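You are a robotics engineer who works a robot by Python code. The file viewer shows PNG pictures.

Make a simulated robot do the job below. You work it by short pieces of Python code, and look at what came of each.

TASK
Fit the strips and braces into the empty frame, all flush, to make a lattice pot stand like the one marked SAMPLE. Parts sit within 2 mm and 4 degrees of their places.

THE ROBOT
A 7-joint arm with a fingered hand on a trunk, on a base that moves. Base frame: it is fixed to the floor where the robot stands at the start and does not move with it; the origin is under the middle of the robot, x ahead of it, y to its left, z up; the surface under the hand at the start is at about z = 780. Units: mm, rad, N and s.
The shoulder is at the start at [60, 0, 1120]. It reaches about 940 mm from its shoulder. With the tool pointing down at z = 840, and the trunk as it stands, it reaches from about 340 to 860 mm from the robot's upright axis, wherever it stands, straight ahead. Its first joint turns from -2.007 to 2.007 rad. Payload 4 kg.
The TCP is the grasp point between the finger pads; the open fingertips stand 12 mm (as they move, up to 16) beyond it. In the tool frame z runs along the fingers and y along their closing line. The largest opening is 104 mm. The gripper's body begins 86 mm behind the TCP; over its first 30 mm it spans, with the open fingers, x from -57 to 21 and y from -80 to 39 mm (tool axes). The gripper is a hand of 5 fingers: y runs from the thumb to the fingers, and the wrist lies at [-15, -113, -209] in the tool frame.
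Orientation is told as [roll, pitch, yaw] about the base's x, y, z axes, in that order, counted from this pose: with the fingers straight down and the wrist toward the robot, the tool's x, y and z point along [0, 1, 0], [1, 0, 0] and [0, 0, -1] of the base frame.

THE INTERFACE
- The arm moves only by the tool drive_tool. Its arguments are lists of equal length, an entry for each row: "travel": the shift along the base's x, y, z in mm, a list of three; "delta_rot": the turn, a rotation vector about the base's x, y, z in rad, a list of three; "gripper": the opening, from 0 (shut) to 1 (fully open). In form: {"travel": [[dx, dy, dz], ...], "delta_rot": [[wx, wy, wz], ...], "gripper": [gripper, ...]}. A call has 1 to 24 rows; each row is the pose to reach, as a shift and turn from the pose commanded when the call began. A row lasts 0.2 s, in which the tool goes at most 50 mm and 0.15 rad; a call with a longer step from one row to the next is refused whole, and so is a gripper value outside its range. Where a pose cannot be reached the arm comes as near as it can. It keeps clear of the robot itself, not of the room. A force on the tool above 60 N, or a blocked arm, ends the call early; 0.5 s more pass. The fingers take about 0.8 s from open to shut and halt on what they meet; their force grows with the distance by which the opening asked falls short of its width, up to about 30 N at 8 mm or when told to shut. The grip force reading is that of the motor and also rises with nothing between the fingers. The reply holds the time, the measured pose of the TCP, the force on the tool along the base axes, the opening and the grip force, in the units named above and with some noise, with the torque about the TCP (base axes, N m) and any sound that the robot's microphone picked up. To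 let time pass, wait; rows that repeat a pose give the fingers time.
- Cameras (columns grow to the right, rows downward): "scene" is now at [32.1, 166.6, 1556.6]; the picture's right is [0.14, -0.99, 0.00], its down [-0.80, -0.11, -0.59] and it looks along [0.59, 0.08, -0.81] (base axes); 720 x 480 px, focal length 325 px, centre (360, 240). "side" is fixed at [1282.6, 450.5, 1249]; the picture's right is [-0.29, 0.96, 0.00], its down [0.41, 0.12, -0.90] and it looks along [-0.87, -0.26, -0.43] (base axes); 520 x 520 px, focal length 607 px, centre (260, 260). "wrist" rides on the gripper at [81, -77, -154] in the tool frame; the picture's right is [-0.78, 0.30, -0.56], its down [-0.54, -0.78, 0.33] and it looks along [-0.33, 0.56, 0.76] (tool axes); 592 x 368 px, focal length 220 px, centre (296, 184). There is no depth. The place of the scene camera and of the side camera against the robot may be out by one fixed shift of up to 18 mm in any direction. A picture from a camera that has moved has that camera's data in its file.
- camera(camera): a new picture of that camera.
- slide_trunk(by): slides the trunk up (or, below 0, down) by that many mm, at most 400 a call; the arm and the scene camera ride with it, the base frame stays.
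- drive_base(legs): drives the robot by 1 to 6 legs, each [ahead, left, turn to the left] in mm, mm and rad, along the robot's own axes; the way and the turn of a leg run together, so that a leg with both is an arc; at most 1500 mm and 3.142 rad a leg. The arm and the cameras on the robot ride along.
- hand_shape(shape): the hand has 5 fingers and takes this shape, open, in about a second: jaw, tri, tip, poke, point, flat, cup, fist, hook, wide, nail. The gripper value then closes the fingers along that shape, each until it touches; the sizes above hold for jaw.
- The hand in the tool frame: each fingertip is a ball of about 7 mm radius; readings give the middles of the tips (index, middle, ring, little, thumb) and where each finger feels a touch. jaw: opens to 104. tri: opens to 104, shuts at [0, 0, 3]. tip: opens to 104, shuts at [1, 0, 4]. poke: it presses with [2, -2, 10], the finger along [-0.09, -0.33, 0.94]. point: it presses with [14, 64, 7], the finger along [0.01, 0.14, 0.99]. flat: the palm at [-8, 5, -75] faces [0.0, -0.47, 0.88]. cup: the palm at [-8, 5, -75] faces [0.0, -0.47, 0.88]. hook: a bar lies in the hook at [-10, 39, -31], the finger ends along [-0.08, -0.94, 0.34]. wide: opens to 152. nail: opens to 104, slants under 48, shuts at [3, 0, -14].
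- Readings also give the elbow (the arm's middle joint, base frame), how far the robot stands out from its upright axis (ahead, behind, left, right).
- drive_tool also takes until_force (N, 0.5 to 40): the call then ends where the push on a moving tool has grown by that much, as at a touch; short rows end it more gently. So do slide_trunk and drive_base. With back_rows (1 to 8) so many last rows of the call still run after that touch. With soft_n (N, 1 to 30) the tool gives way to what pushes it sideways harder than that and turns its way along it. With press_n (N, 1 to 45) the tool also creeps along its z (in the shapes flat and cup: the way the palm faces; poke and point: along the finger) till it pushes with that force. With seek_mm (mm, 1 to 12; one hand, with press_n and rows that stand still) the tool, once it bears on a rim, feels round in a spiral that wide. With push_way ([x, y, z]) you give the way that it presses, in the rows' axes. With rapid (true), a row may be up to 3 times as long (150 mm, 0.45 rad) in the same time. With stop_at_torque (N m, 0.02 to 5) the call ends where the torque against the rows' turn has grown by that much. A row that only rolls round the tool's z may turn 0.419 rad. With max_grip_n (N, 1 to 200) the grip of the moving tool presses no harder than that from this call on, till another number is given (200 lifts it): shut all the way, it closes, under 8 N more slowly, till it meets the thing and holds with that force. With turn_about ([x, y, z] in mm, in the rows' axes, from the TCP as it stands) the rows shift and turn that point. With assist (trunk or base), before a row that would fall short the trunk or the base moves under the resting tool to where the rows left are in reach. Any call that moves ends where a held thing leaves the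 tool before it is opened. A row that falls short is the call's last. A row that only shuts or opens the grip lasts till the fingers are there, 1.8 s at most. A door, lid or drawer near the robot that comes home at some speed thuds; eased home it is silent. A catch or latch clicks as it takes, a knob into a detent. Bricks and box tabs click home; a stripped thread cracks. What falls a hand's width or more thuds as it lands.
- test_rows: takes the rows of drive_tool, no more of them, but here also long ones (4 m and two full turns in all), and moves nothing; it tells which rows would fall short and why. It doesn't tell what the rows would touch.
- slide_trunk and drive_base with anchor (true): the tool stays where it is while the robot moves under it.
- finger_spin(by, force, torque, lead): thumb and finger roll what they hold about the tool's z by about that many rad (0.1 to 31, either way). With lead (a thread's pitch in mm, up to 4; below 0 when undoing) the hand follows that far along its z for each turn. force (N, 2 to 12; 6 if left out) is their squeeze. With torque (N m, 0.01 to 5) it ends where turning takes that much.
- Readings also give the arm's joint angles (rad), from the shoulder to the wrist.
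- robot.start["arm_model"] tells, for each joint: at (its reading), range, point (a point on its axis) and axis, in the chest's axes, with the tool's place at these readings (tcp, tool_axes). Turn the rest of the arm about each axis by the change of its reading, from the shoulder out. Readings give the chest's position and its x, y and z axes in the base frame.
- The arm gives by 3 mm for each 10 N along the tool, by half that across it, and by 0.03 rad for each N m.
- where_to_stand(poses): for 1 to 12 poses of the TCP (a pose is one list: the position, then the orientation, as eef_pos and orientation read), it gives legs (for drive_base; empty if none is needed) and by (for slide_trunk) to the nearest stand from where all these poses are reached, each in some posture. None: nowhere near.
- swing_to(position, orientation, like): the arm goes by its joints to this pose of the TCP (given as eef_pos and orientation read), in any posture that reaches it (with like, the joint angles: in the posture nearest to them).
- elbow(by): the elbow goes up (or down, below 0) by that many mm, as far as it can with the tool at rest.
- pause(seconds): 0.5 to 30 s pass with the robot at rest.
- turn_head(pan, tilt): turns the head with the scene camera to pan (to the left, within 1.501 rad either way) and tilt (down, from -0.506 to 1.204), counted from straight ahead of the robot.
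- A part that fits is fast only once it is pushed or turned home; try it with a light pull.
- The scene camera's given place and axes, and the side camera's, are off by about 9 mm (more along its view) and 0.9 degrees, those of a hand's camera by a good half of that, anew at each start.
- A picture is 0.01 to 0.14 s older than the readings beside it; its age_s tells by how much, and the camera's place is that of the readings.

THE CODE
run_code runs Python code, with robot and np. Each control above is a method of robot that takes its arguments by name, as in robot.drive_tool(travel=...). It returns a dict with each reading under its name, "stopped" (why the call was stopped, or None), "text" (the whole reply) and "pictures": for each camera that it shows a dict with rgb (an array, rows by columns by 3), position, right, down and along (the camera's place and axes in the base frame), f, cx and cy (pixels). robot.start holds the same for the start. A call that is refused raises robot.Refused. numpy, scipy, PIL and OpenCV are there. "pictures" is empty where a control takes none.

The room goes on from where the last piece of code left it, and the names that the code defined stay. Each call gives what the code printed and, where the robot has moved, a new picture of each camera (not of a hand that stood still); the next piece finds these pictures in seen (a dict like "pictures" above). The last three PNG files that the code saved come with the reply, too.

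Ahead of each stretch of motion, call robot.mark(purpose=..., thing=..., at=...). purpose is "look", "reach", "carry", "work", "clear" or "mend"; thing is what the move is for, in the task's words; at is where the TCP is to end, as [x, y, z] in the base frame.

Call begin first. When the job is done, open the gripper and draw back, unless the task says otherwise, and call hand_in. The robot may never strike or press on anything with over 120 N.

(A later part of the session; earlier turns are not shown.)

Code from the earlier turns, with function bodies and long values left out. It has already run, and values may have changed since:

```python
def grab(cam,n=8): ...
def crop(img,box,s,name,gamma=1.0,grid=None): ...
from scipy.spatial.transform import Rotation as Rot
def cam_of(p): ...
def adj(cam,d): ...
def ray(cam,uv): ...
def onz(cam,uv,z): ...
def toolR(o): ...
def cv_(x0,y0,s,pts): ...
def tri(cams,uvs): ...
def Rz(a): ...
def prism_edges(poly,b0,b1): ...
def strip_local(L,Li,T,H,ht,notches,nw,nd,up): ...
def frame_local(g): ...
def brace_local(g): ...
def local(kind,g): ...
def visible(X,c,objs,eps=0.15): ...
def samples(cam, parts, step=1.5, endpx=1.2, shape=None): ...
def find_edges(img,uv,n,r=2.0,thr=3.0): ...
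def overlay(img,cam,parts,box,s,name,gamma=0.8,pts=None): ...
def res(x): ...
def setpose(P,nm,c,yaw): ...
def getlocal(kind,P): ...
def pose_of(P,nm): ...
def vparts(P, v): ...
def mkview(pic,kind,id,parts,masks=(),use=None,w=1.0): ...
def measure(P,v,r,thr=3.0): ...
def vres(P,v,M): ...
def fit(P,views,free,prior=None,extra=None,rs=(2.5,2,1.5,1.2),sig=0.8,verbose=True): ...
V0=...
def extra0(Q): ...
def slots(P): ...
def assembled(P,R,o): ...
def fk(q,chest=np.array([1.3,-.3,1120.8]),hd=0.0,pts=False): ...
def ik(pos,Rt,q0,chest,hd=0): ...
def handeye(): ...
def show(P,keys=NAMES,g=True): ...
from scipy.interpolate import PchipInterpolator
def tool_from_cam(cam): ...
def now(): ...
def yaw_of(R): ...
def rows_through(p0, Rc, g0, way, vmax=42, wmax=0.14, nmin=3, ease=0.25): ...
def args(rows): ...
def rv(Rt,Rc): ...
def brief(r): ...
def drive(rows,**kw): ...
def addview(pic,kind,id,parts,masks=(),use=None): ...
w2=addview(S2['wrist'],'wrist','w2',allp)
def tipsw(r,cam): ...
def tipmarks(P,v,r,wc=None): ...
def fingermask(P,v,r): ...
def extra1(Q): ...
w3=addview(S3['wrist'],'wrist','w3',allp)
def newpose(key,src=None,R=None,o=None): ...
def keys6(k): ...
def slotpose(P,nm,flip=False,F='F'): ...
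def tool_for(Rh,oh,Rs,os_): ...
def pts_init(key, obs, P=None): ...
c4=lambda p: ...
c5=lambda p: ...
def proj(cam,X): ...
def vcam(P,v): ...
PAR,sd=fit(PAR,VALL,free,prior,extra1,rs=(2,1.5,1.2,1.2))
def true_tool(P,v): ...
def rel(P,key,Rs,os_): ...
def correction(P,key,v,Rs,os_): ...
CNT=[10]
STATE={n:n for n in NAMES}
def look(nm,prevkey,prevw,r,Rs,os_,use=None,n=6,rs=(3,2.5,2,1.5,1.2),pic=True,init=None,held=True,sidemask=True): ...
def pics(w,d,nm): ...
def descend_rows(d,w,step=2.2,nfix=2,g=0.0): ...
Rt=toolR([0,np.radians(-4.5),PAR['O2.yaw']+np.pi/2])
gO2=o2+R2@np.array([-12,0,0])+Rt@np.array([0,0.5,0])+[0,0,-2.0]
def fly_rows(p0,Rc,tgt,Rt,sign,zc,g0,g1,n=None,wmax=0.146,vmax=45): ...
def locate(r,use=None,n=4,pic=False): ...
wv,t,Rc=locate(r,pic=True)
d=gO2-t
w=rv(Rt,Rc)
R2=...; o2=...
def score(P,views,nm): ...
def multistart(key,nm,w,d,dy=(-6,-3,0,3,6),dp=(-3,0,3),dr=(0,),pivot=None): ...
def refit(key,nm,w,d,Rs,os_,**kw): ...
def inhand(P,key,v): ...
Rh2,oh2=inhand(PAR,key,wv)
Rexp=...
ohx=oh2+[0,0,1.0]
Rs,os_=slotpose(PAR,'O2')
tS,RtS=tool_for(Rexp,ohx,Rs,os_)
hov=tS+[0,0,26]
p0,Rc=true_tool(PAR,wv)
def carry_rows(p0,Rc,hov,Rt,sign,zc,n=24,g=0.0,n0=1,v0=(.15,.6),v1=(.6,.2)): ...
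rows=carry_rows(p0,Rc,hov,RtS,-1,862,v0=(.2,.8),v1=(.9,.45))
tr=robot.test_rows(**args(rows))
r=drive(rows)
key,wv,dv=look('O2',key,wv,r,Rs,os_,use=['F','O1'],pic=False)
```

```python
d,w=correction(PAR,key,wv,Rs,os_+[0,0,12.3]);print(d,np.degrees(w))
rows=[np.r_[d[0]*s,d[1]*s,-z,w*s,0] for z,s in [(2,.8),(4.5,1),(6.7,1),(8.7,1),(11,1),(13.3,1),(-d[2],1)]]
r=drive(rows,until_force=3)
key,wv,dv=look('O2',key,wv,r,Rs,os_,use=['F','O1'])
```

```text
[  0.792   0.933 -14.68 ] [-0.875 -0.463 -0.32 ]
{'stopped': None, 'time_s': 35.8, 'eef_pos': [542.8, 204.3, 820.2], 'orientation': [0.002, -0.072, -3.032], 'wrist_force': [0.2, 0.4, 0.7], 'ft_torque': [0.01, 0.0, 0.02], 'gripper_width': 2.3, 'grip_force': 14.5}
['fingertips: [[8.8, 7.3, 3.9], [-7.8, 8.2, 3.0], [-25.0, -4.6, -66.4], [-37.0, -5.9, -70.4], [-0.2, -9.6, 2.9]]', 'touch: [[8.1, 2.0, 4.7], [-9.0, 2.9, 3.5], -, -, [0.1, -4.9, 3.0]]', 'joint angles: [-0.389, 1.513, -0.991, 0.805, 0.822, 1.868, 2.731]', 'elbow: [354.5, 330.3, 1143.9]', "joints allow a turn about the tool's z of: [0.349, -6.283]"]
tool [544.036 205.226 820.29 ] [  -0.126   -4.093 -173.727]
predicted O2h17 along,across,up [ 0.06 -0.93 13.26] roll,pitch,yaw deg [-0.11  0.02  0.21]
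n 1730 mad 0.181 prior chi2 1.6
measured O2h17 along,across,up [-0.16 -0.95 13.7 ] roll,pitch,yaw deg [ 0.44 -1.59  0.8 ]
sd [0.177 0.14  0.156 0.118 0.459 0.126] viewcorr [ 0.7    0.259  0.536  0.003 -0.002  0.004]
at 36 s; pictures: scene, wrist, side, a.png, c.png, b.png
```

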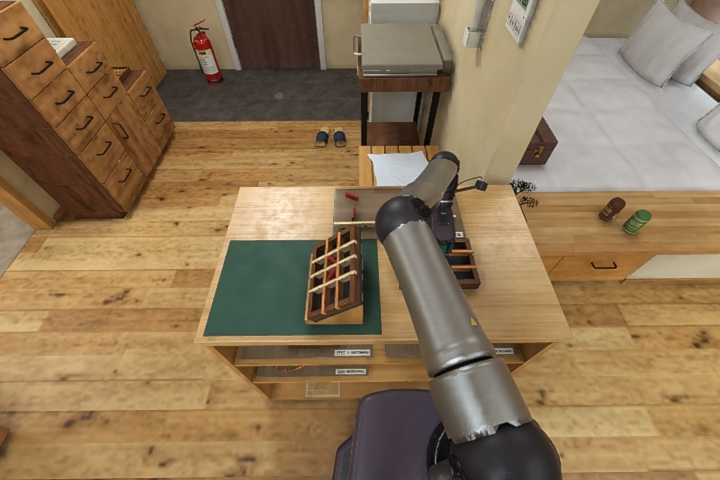

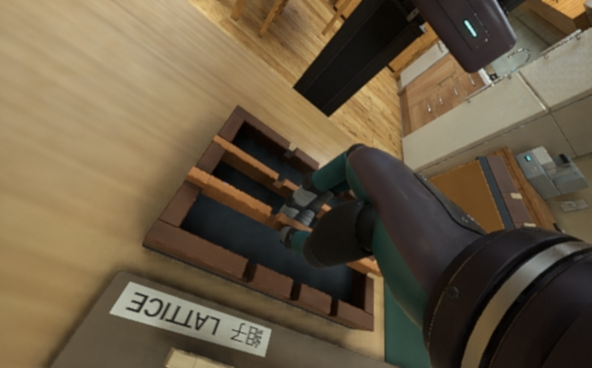

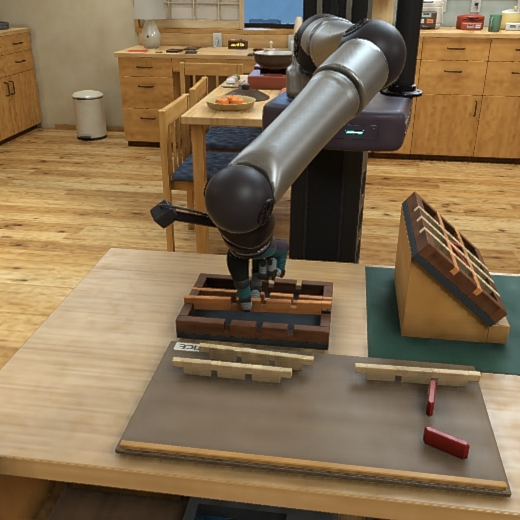

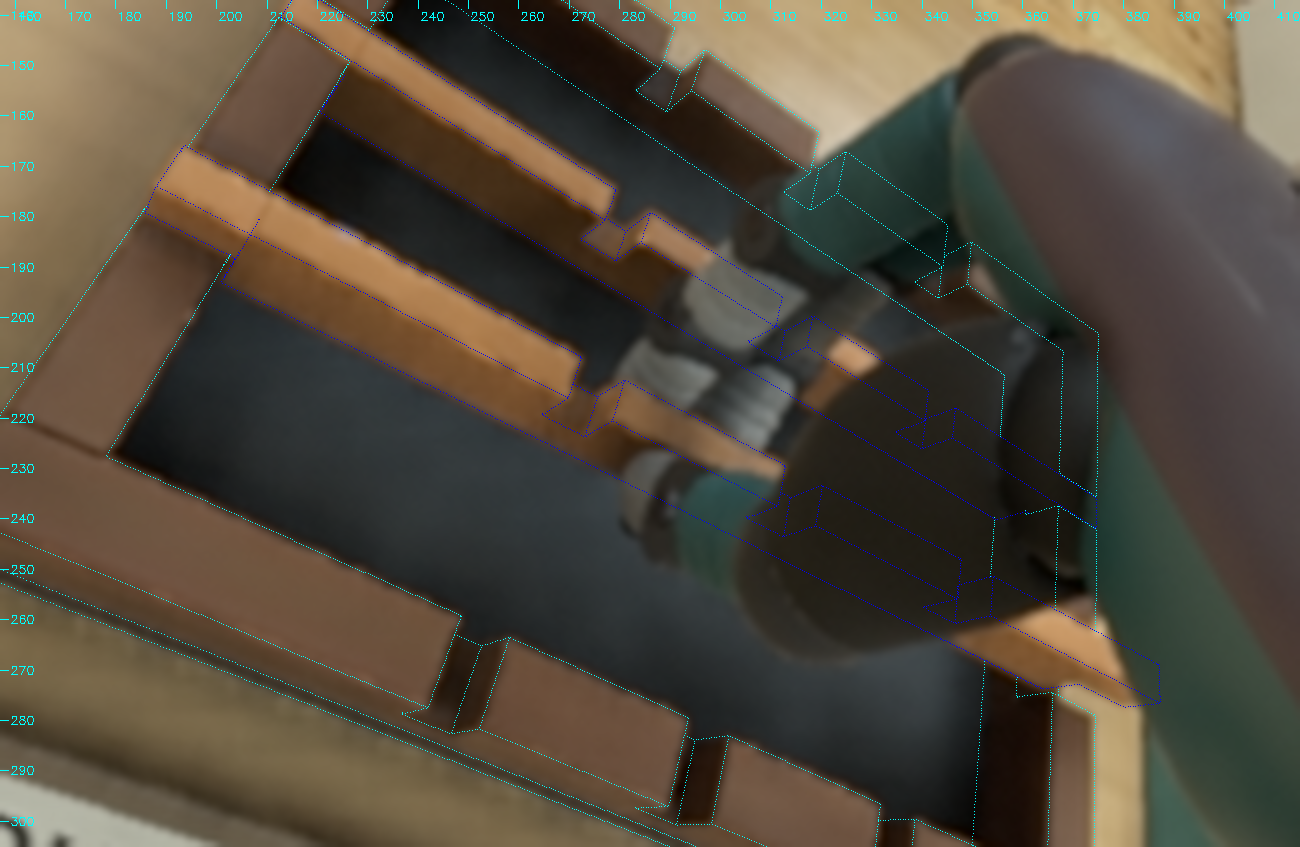

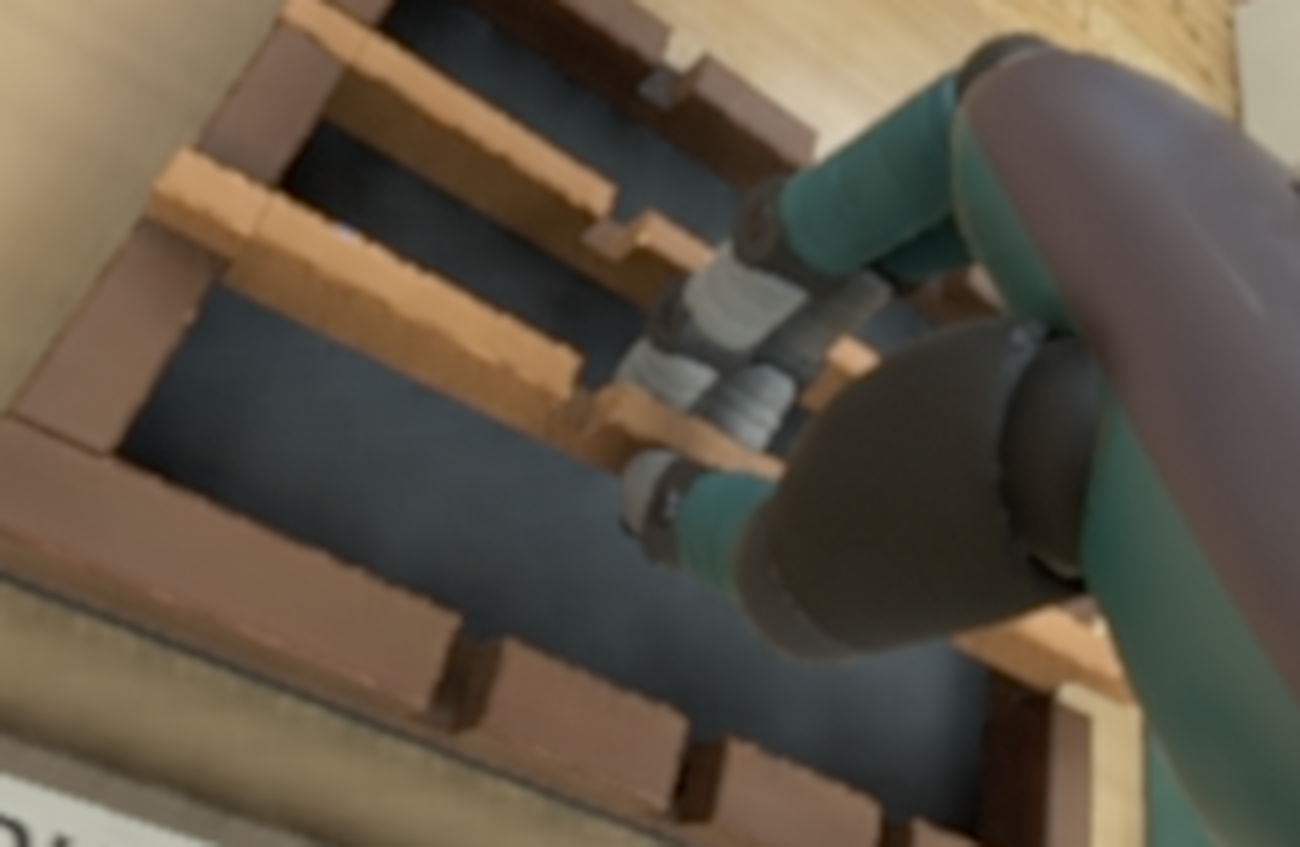

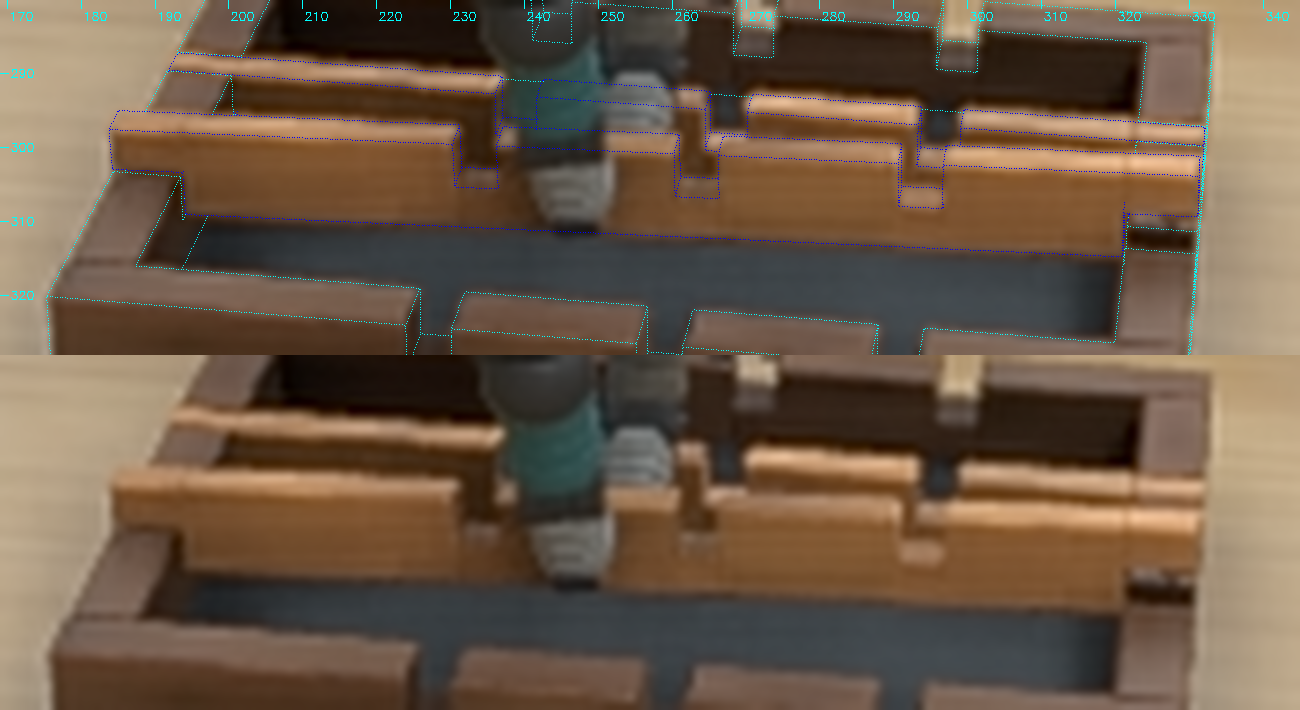

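```python
d,w=correction(PAR,key,wv,Rs,os_+[0,0,-0.2]);print(d,np.degrees(w))
rows=[np.r_[d[0],d[1],-z,w,0] for z in [0.5,1.8,3.2,4.6,6.2,8,10,12,-d[2]]]
r=drive(rows,until_force=3)
key,wv,dv=look('O2',key,wv,r,Rs,os_,use=['F','O1'])
```

```text
[ -1.105  -0.068 -13.552] [-1.511 -0.664 -0.797]
{'stopped': None, 'time_s': 37.8, 'eef_pos': [544.3, 203.9, 806.8], 'orientation': [0.027, -0.062, -3.053], 'wrist_force': [0.4, -0.4, 2.2], 'ft_torque': [-0.01, 0.0, 0.0], 'gripper_width': 2.3, 'grip_force': 15.0}
['fingertips: [[8.8, 7.3, 3.9], [-7.8, 8.2, 3.0], [-25.0, -4.6, -66.4], [-37.0, -5.9, -70.4], [-0.2, -9.6, 2.9]]', 'touch: [[8.7, 2.2, 4.0], [-10.1, 3.5, 3.2], -, -, [0.3, -5.1, 3.0]]', 'joint angles: [-0.394, 1.534, -0.988, 0.805, 0.827, 1.84, 2.766]', 'elbow: [357.8, 334.8, 1142.2]', "joints allow a turn about the tool's z of: [0.349, -6.283]"]
tool [542.286 205.176 806.651] [   1.575   -3.703 -174.905]
predicted O2h18 along,across,up [-0.47  0.12  0.31] roll,pitch,yaw deg [-0.05  0.07 -0.17]
n 1761 mad 0.182 prior chi2 0.7
measured O2h18 along,across,up [-0.55 -0.2   0.56] roll,pitch,yaw deg [ 0.45 -0.03 -0.19]
sd [0.178 0.147 0.164 0.128 0.473 0.138] viewcorr [ 0.586 -0.224 -0.33   0.001 -0.003  0.001]
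at 38 s; pictures: scene, wrist, side, a.png, c.png, b.png
```

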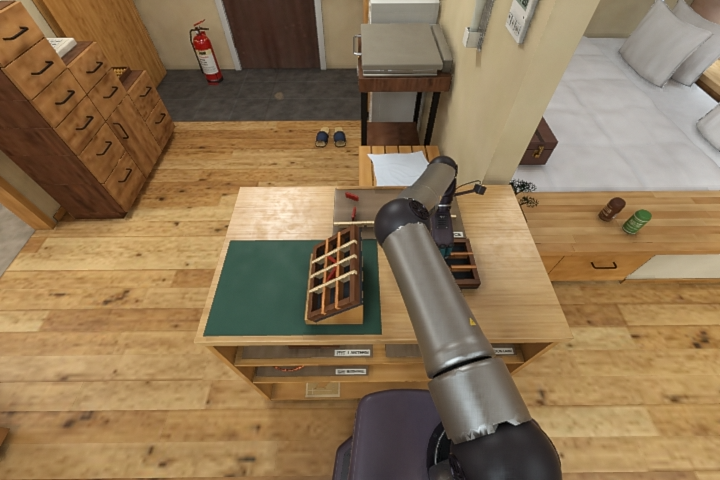

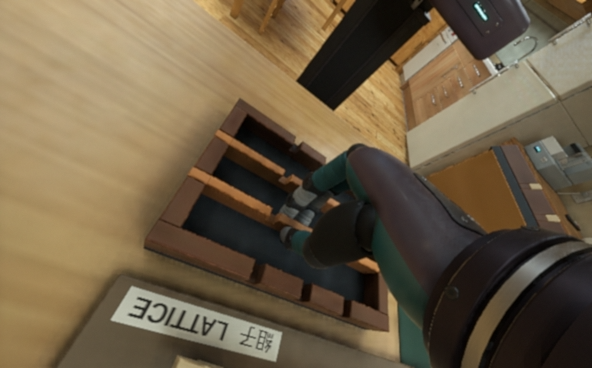

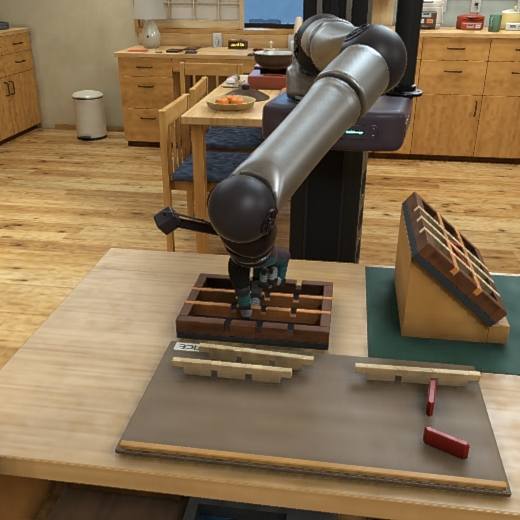

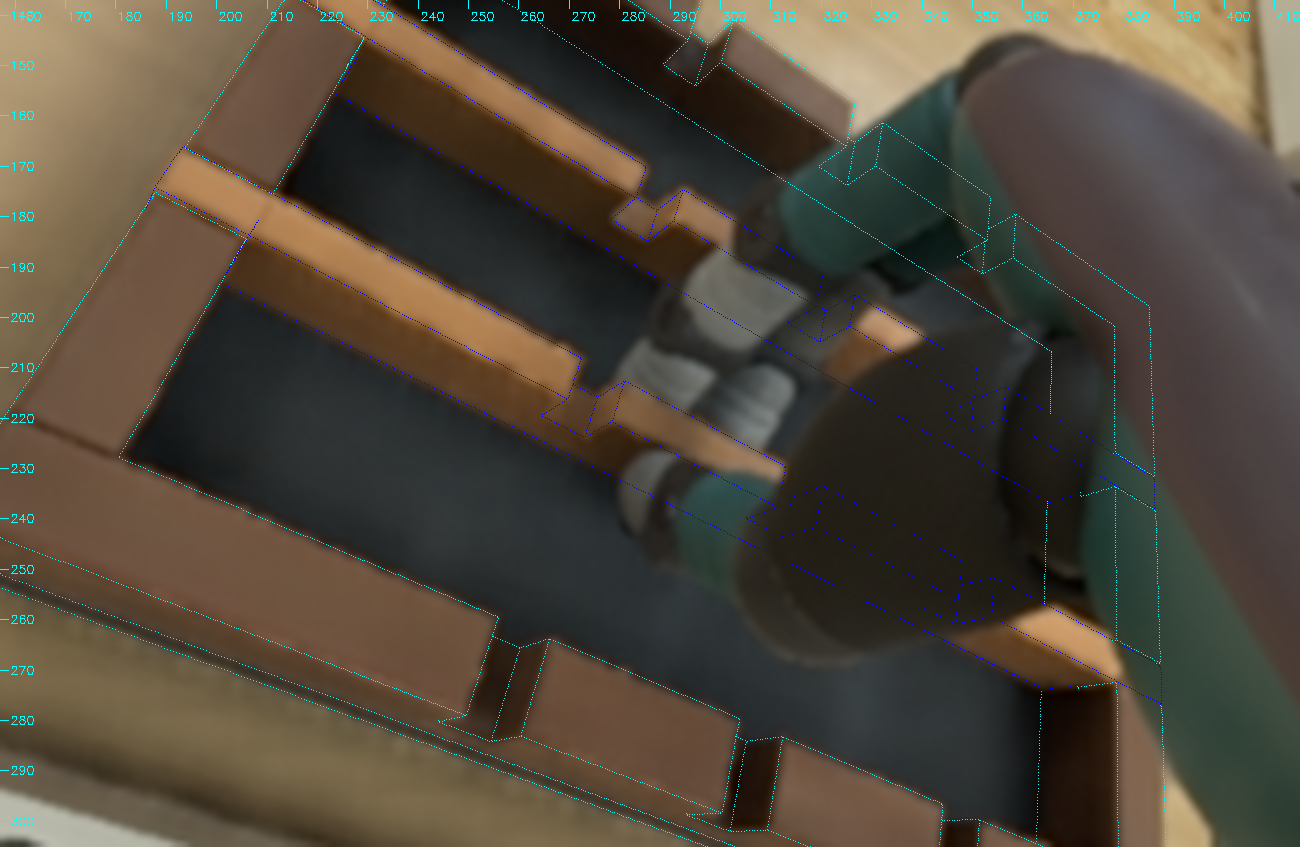

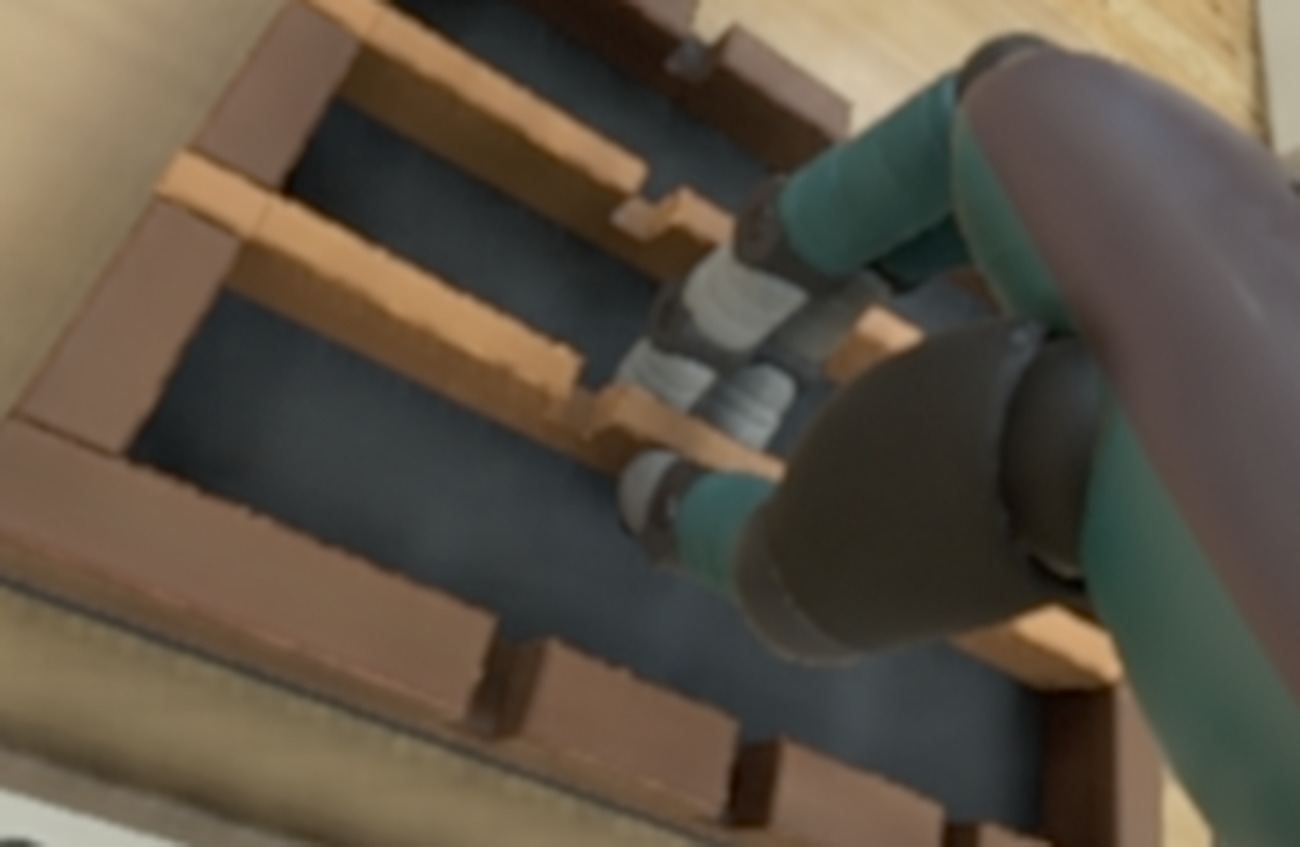

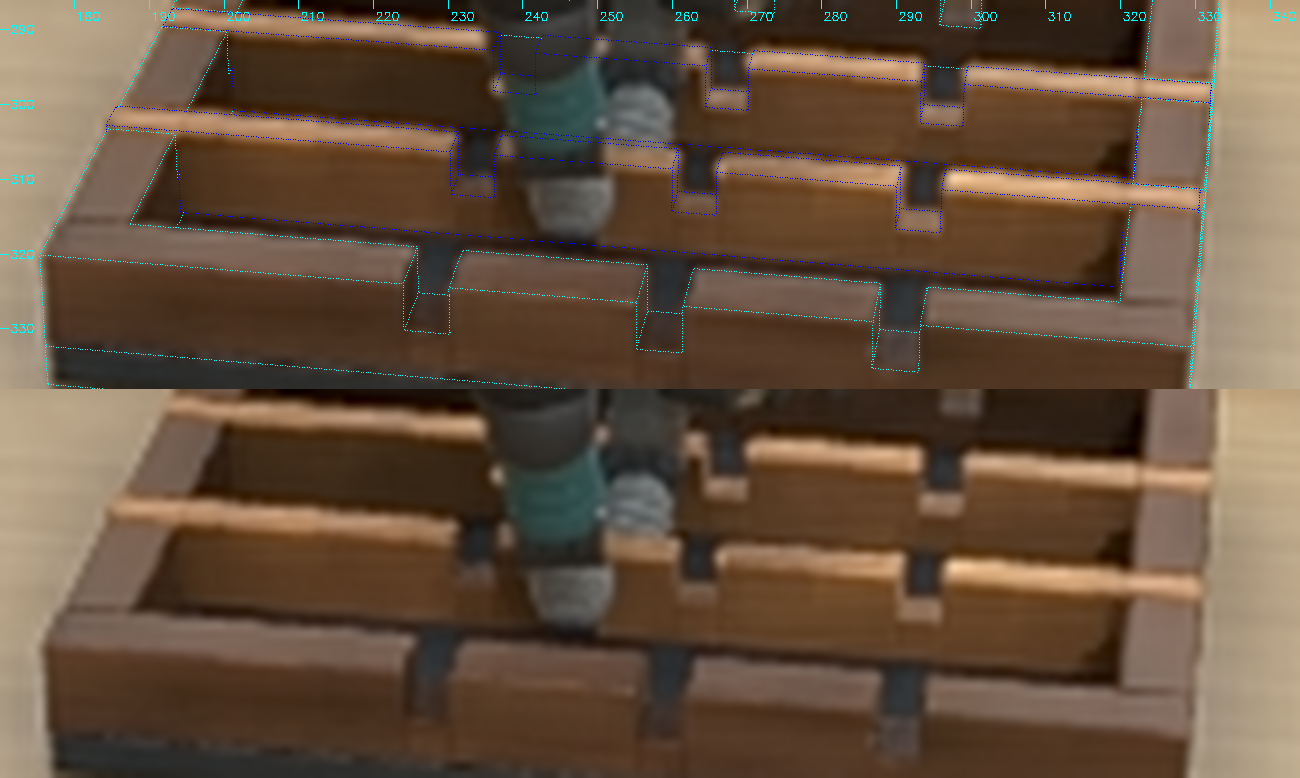

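```python
newpose('O2s',R=Rs,o=os_);STATE['O2']='O2s'
t2,R2_=true_tool(PAR,w2);cw2=vcam(PAR,w2);cd=vcam(PAR,V0[1])
for nm,a,b in [('DIP',(295.5,185.5),(316.3,391.3)),('PIP',(311.5,167),(317.5,373.7))]:
    X=tri([cw2,cd],[a,b]);print(nm,R2_.T@(X-t2),proj(cw2,X),proj(cd,X))
t0_,R0_=tool_from_cam(V0[2]['cam']);cw0=vcam(PAR,V0[2])
X=tri([cw0,cd],[(275.3,283.5),(185,93)]);print('thumb IP open',R0_.T@(X-t0_),proj(cw0,X),proj(cd,X))
# thumb bolt at 28 mm opening, on the plane x_tool=8
for nm,c,t,R,uv in [('thumb28',cw2,t2,R2_,(286,253.5)),('thumb shut',vcam(PAR,w3),*true_tool(PAR,w3),(289.7,238.5)),('DIP shut',vcam(PAR,w3),*true_tool(PAR,w3),(290.5,203))]:
    d=R.T@ray(c,uv);o=R.T@(c['c']-t)
    for xx in (8,16): print(nm,xx,o+d*(xx-o[0])/d[0])
```

```text
DIP [16.475 29.26  -9.762] [[295.413 185.468]] [[316.233 391.253]]
PIP [ 19.504  35.1   -36.094] [[312.383 167.315]] [[318.115 374.161]]
thumb IP open [  9.073 -54.112 -18.887] [[275.227 283.497]] [[184.971  92.984]]
thumb28 8 [  8.    -32.382 -17.945]
thumb28 16 [ 16.    -37.579 -33.213]
thumb shut 8 [  8.    -20.043 -15.927]
thumb shut 16 [ 16.    -26.554 -31.411]
DIP shut 8 [ 8.    20.381  5.822]
DIP shut 16 [ 16.      9.566 -11.977]
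at 38 s; pictures: none, as the robot has not moved
```

```python
t,Rc=true_tool(PAR,wv)
robot.mark(purpose="clear",thing="second orange strip",at=(t+[3,3,38]).round(1).tolist())
rows=[np.r_[0,0,0,0,0,0,.16],np.r_[0,0,1,0,0,0,.17],np.r_[0,0,13,0,0,0,.17],np.r_[2,2,30,0,0,.06,.3],np.r_[4,3,40,0,0,.16,.5]]
r=drive(rows)
Rp,op=pose_of(PAR,'P1');Rt=toolR([0,np.radians(-4.5),PAR['P1.yaw']-np.pi/2])
gP=op+Rt@np.array([-1,0.5,0])+[0,0,-3.0];hov=gP+[0,0,21]
robot.mark(purpose="reach",thing="first pale strip",at=gP.round(1).tolist())
r=robot.hand_shape(shape='tip');brief(r)
p0,Rc=now()
rows=fly_rows(p0,Rc,hov,Rt,+1,855,1.0,.16)
tr=robot.test_rows(**args(rows));print(tr['text'])
if 'every row is in reach' in tr['text']:
    r=drive(rows);print(hov)
    wv,t,Rc=locate(r,pic=True)
```

```text
{'stopped': None, 'time_s': 40.5, 'eef_pos': [546.9, 206.8, 845.5], 'orientation': [0.027, -0.063, -2.89], 'wrist_force': [0.3, 0.0, -0.4], 'ft_torque': [0.0, -0.03, -0.03], 'gripper_width': 49.3, 'grip_force': 0.0}
['fingertips: [[7.9, 33.2, 4.2], [-8.9, 33.1, 4.4], [-25.0, -7.0, -56.1], [-36.1, -8.6, -61.8], [-1.5, -34.5, 2.9]]', 'joint angles: [-0.456, 1.464, -1.016, 0.859, 0.73, 1.838, 2.618]', 'elbow: [342.9, 355.5, 1164.4]', "joints allow a turn about the tool's z of: [0.524, -6.283]"]
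tool [546.071 207.471 845.86 ] [   1.569   -3.572 -165.627]
{'stopped': None, 'time_s': 41.4, 'eef_pos': [546.9, 207.3, 845.0], 'orientation': [0.027, -0.063, -2.89], 'wrist_force': [0.2, -0.6, -0.1], 'ft_torque': [0.02, 0.06, -0.01], 'gripper_width': 97.6, 'grip_force': 0.0}
['fingertips: [[1.4, 56.9, 3.1], [-8.8, -3.6, -43.1], [-25.0, -7.0, -56.1], [-36.1, -8.6, -61.8], [-0.5, -58.8, 1.8]]', 'joint angles: [-0.456, 1.466, -1.014, 0.857, 0.73, 1.838, 2.62]', 'elbow: [342.9, 355.5, 1164.4]']
22 rows; max turn 0.144 max step 7.8
every row is in reach
fingertips at the last pose, as now bent (base frame): [[708.0, 250.0, 826.0], [644.0, 236.0, 871.0], [642.0, 220.0, 880.0], [641.0, 209.0, 886.0], [592.0, 241.0, 818.0]]
{'stopped': None, 'time_s': 46.9, 'eef_pos': [651.0, 245.0, 825.0], 'orientation': [-0.006, -0.08, 0.075], 'wrist_force': [0.4, -0.4, -1.1], 'ft_torque': [-0.01, 0.02, 0.03], 'gripper_width': 14.8, 'grip_force': 0.0}
['fingertips: [[0.7, 15.5, 4.2], [-9.3, -3.9, -46.7], [-24.7, -7.7, -55.1], [-36.1, -8.6, -61.8], [-0.6, -16.8, 2.8]]', 'joint angles: [-0.086, 0.998, -0.059, 1.553, -0.337, -0.147, 0.349]', 'elbow: [326.1, 224.2, 1316.4]', "joints allow a turn about the tool's z of: [2.443, -2.269]"]
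tool [650.14  246.115 824.68 ] [-0.425 -4.524  4.263]
[650.16  247.794 825.479]
n 1667 mad 0.251 prior chi2 2.4
viewcorr [-0.218  0.41  -1.262  0.002  0.002 -0.001] true tool [649.325 246.319 825.561] [-0.497 -4.629  4.316]
at 47 s; pictures: scene, wrist, side, a.png
```

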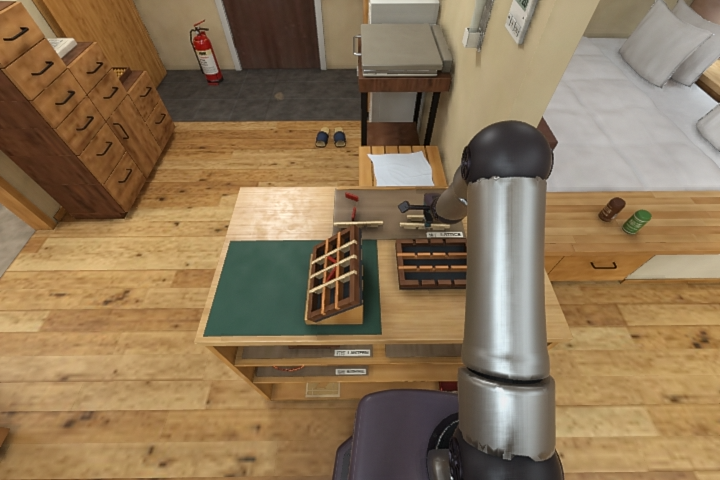

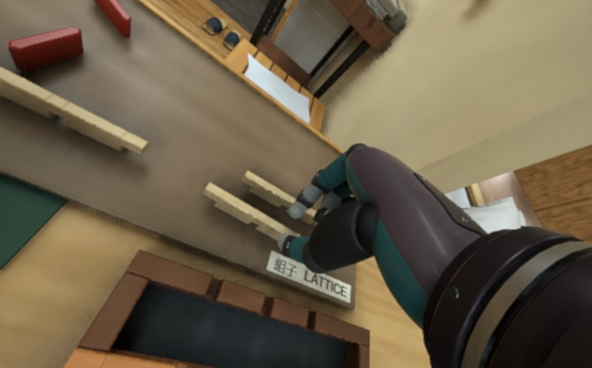

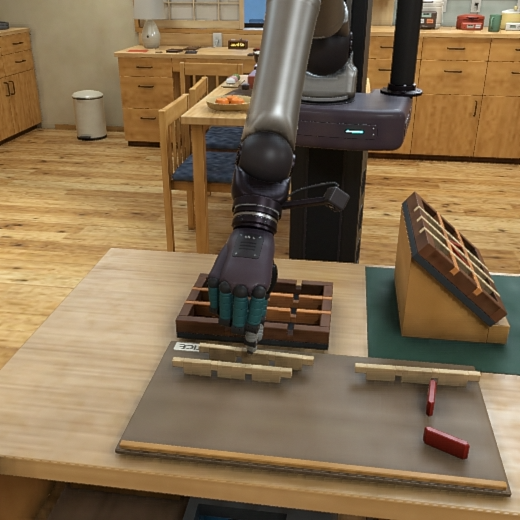

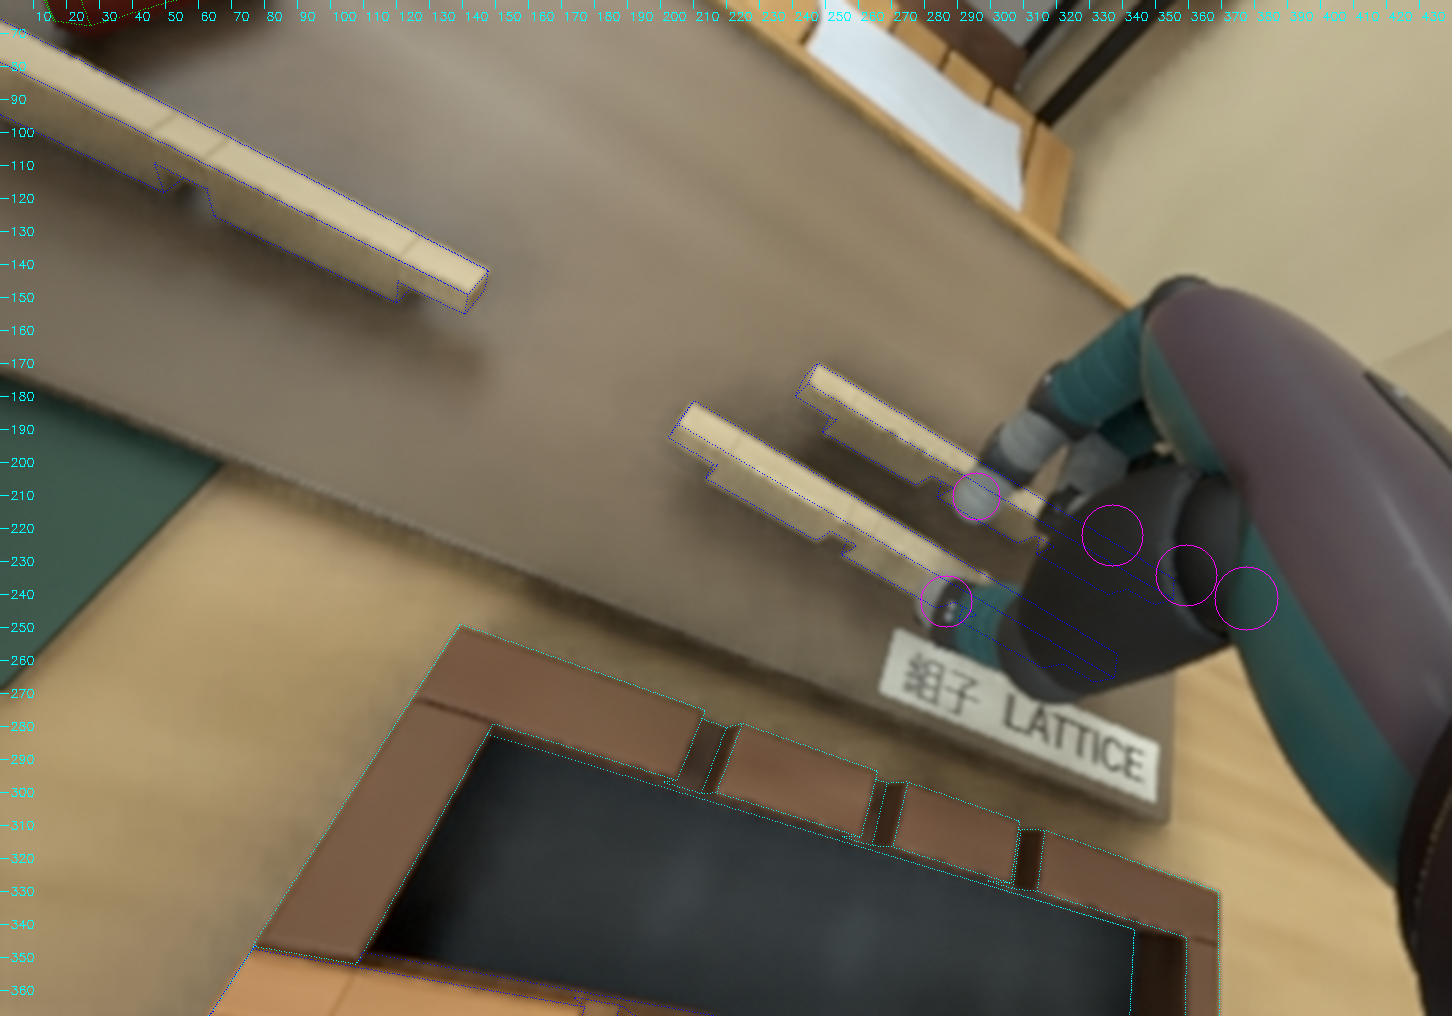

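```python
gP=op+Rt@np.array([0,0.4,0])+[0,0,-3.0]
d=gP-t;w=rv(Rt,Rc);print(d,np.degrees(w))
rows=[np.r_[d*[1,1,.35],w,.16],np.r_[d*[1,1,.75],w,.16],np.r_[d,w,.16],np.r_[d,w,.16],np.r_[d,w,0]]
r=drive(rows,max_grip_n=13)
key,wv,dv=look('P1','P1',wv,r,Rp,op,use=['F','P2','P3'],held=False,pic=False)
refit(key,'P1',wv,dv,Rp,op,dy=(-6,-3,0,3,6),dp=(-2,0,2))
Rh,oh=inhand(PAR,key,wv);print(Rh,oh)
p0,Rc=true_tool(PAR,wv)
opts={}
for flip in(False,True):
    Rs,os_=slotpose(PAR,'P1',flip);tS,RtS=tool_for(Rh,oh,Rs,os_);print(flip,tS,np.degrees(yaw_of(RtS)))
    rows=carry_rows(p0,Rc,tS+[0,0,27],RtS,0,852,n=15,v0=(.1,.6),v1=(.7,.25));opts[flip]=(rows,Rs,os_,tS,RtS)
    print(robot.test_rows(**args(rows))['text'])
    q=np.array(r['joint angles']);ch=np.array(r['chest position'])
    for row in rows: q,e=ik(p0+row[:3],Rot.from_rotvec(row[3:6]).as_matrix()@Rc,q,ch)
    print(q,e,fk(q,ch,0,True)[2][3])
```

```text
[  0.662   2.465 -21.09 ] [ 0.484  0.166 -0.099]
{'stopped': None, 'time_s': 49.2, 'eef_pos': [651.9, 247.6, 802.8], 'orientation': [0.008, -0.075, 0.074], 'wrist_force': [-0.4, -0.1, 0.4], 'ft_torque': [0.01, 0.0, -0.02], 'gripper_width': 3.8, 'grip_force': 12.4}
['mean force: [-0.03, 0.19, 0.05]', 'fingertips: [[1.0, 8.1, 3.8], [-8.9, -2.7, -52.5], [-24.7, -7.0, -61.2], [-35.4, -7.4, -65.8], [-1.1, -8.6, 2.0]]', 'touch: [[1.6, 3.6, 3.8], -, -, -, [0.5, -3.9, 3.2]]', 'joint angles: [-0.08, 1.052, -0.054, 1.529, -0.333, -0.173, 0.349]', 'elbow: [334.1, 224.0, 1300.2]', "joints allow a turn about the tool's z of: [2.443, -2.269]"]
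tool [651.301 248.065 802.828] [ 0.456 -4.323  4.152]
predicted P1h20 along,across,up [0. 0. 0.] roll,pitch,yaw deg [0. 0. 0.]
n 1545 mad 0.224 prior chi2 3.5
measured P1h20 along,across,up [ 0.4 -1.5  1.5] roll,pitch,yaw deg [0.97 0.68 4.22]
sd [0.193 0.162 0.168 0.196 0.565 0.202] viewcorr [ 0.795  0.954 -1.404  0.001 -0.005 -0.002]
n 1570 mad 0.207 prior chi2 3.6
score 290 P1h20 along,across,up [ 0.44 -1.12  2.23] roll,pitch,yaw deg [ 0.87 -0.17  4.74]
[[ 0.997 -0.079  0.008]
 [-0.079 -0.993  0.088]
 [ 0.002 -0.089 -0.996]] [ 1.234  1.329 -6.088]
False [525.643 180.809 803.349] [ 0.488 -5.06  93.578]
max turn 0.1337 max step 17.5
every row is in reach
fingertips at the last pose, as now bent (base frame): [[526.0, 189.0, 827.0], [537.0, 174.0, 883.0], [553.0, 170.0, 891.0], [565.0, 170.0, 896.0], [529.0, 172.0, 828.0]]
[ 0.942  1.586  1.293  1.352 -0.756  1.146 -1.5  ] 4.4465396313880214e-05 [ 240.919  -82.528 1123.258]
True [523.186 182.23  803.349] [  0.488  -5.06  -86.422]
max turn 0.136 max step 17.7
every row is in reach
fingertips at the last pose, as now bent (base frame): [[526.0, 174.0, 827.0], [515.0, 190.0, 883.0], [499.0, 193.0, 891.0], [488.0, 193.0, 896.0], [523.0, 191.0, 828.0]]
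[-0.922  1.353 -1.038  1.603  0.451  0.775  1.524] 4.447666446871687e-05 [ 241.488  472.575 1204.555]
at 49 s; pictures: scene, wrist, side, a.png, c.png, b.png
```

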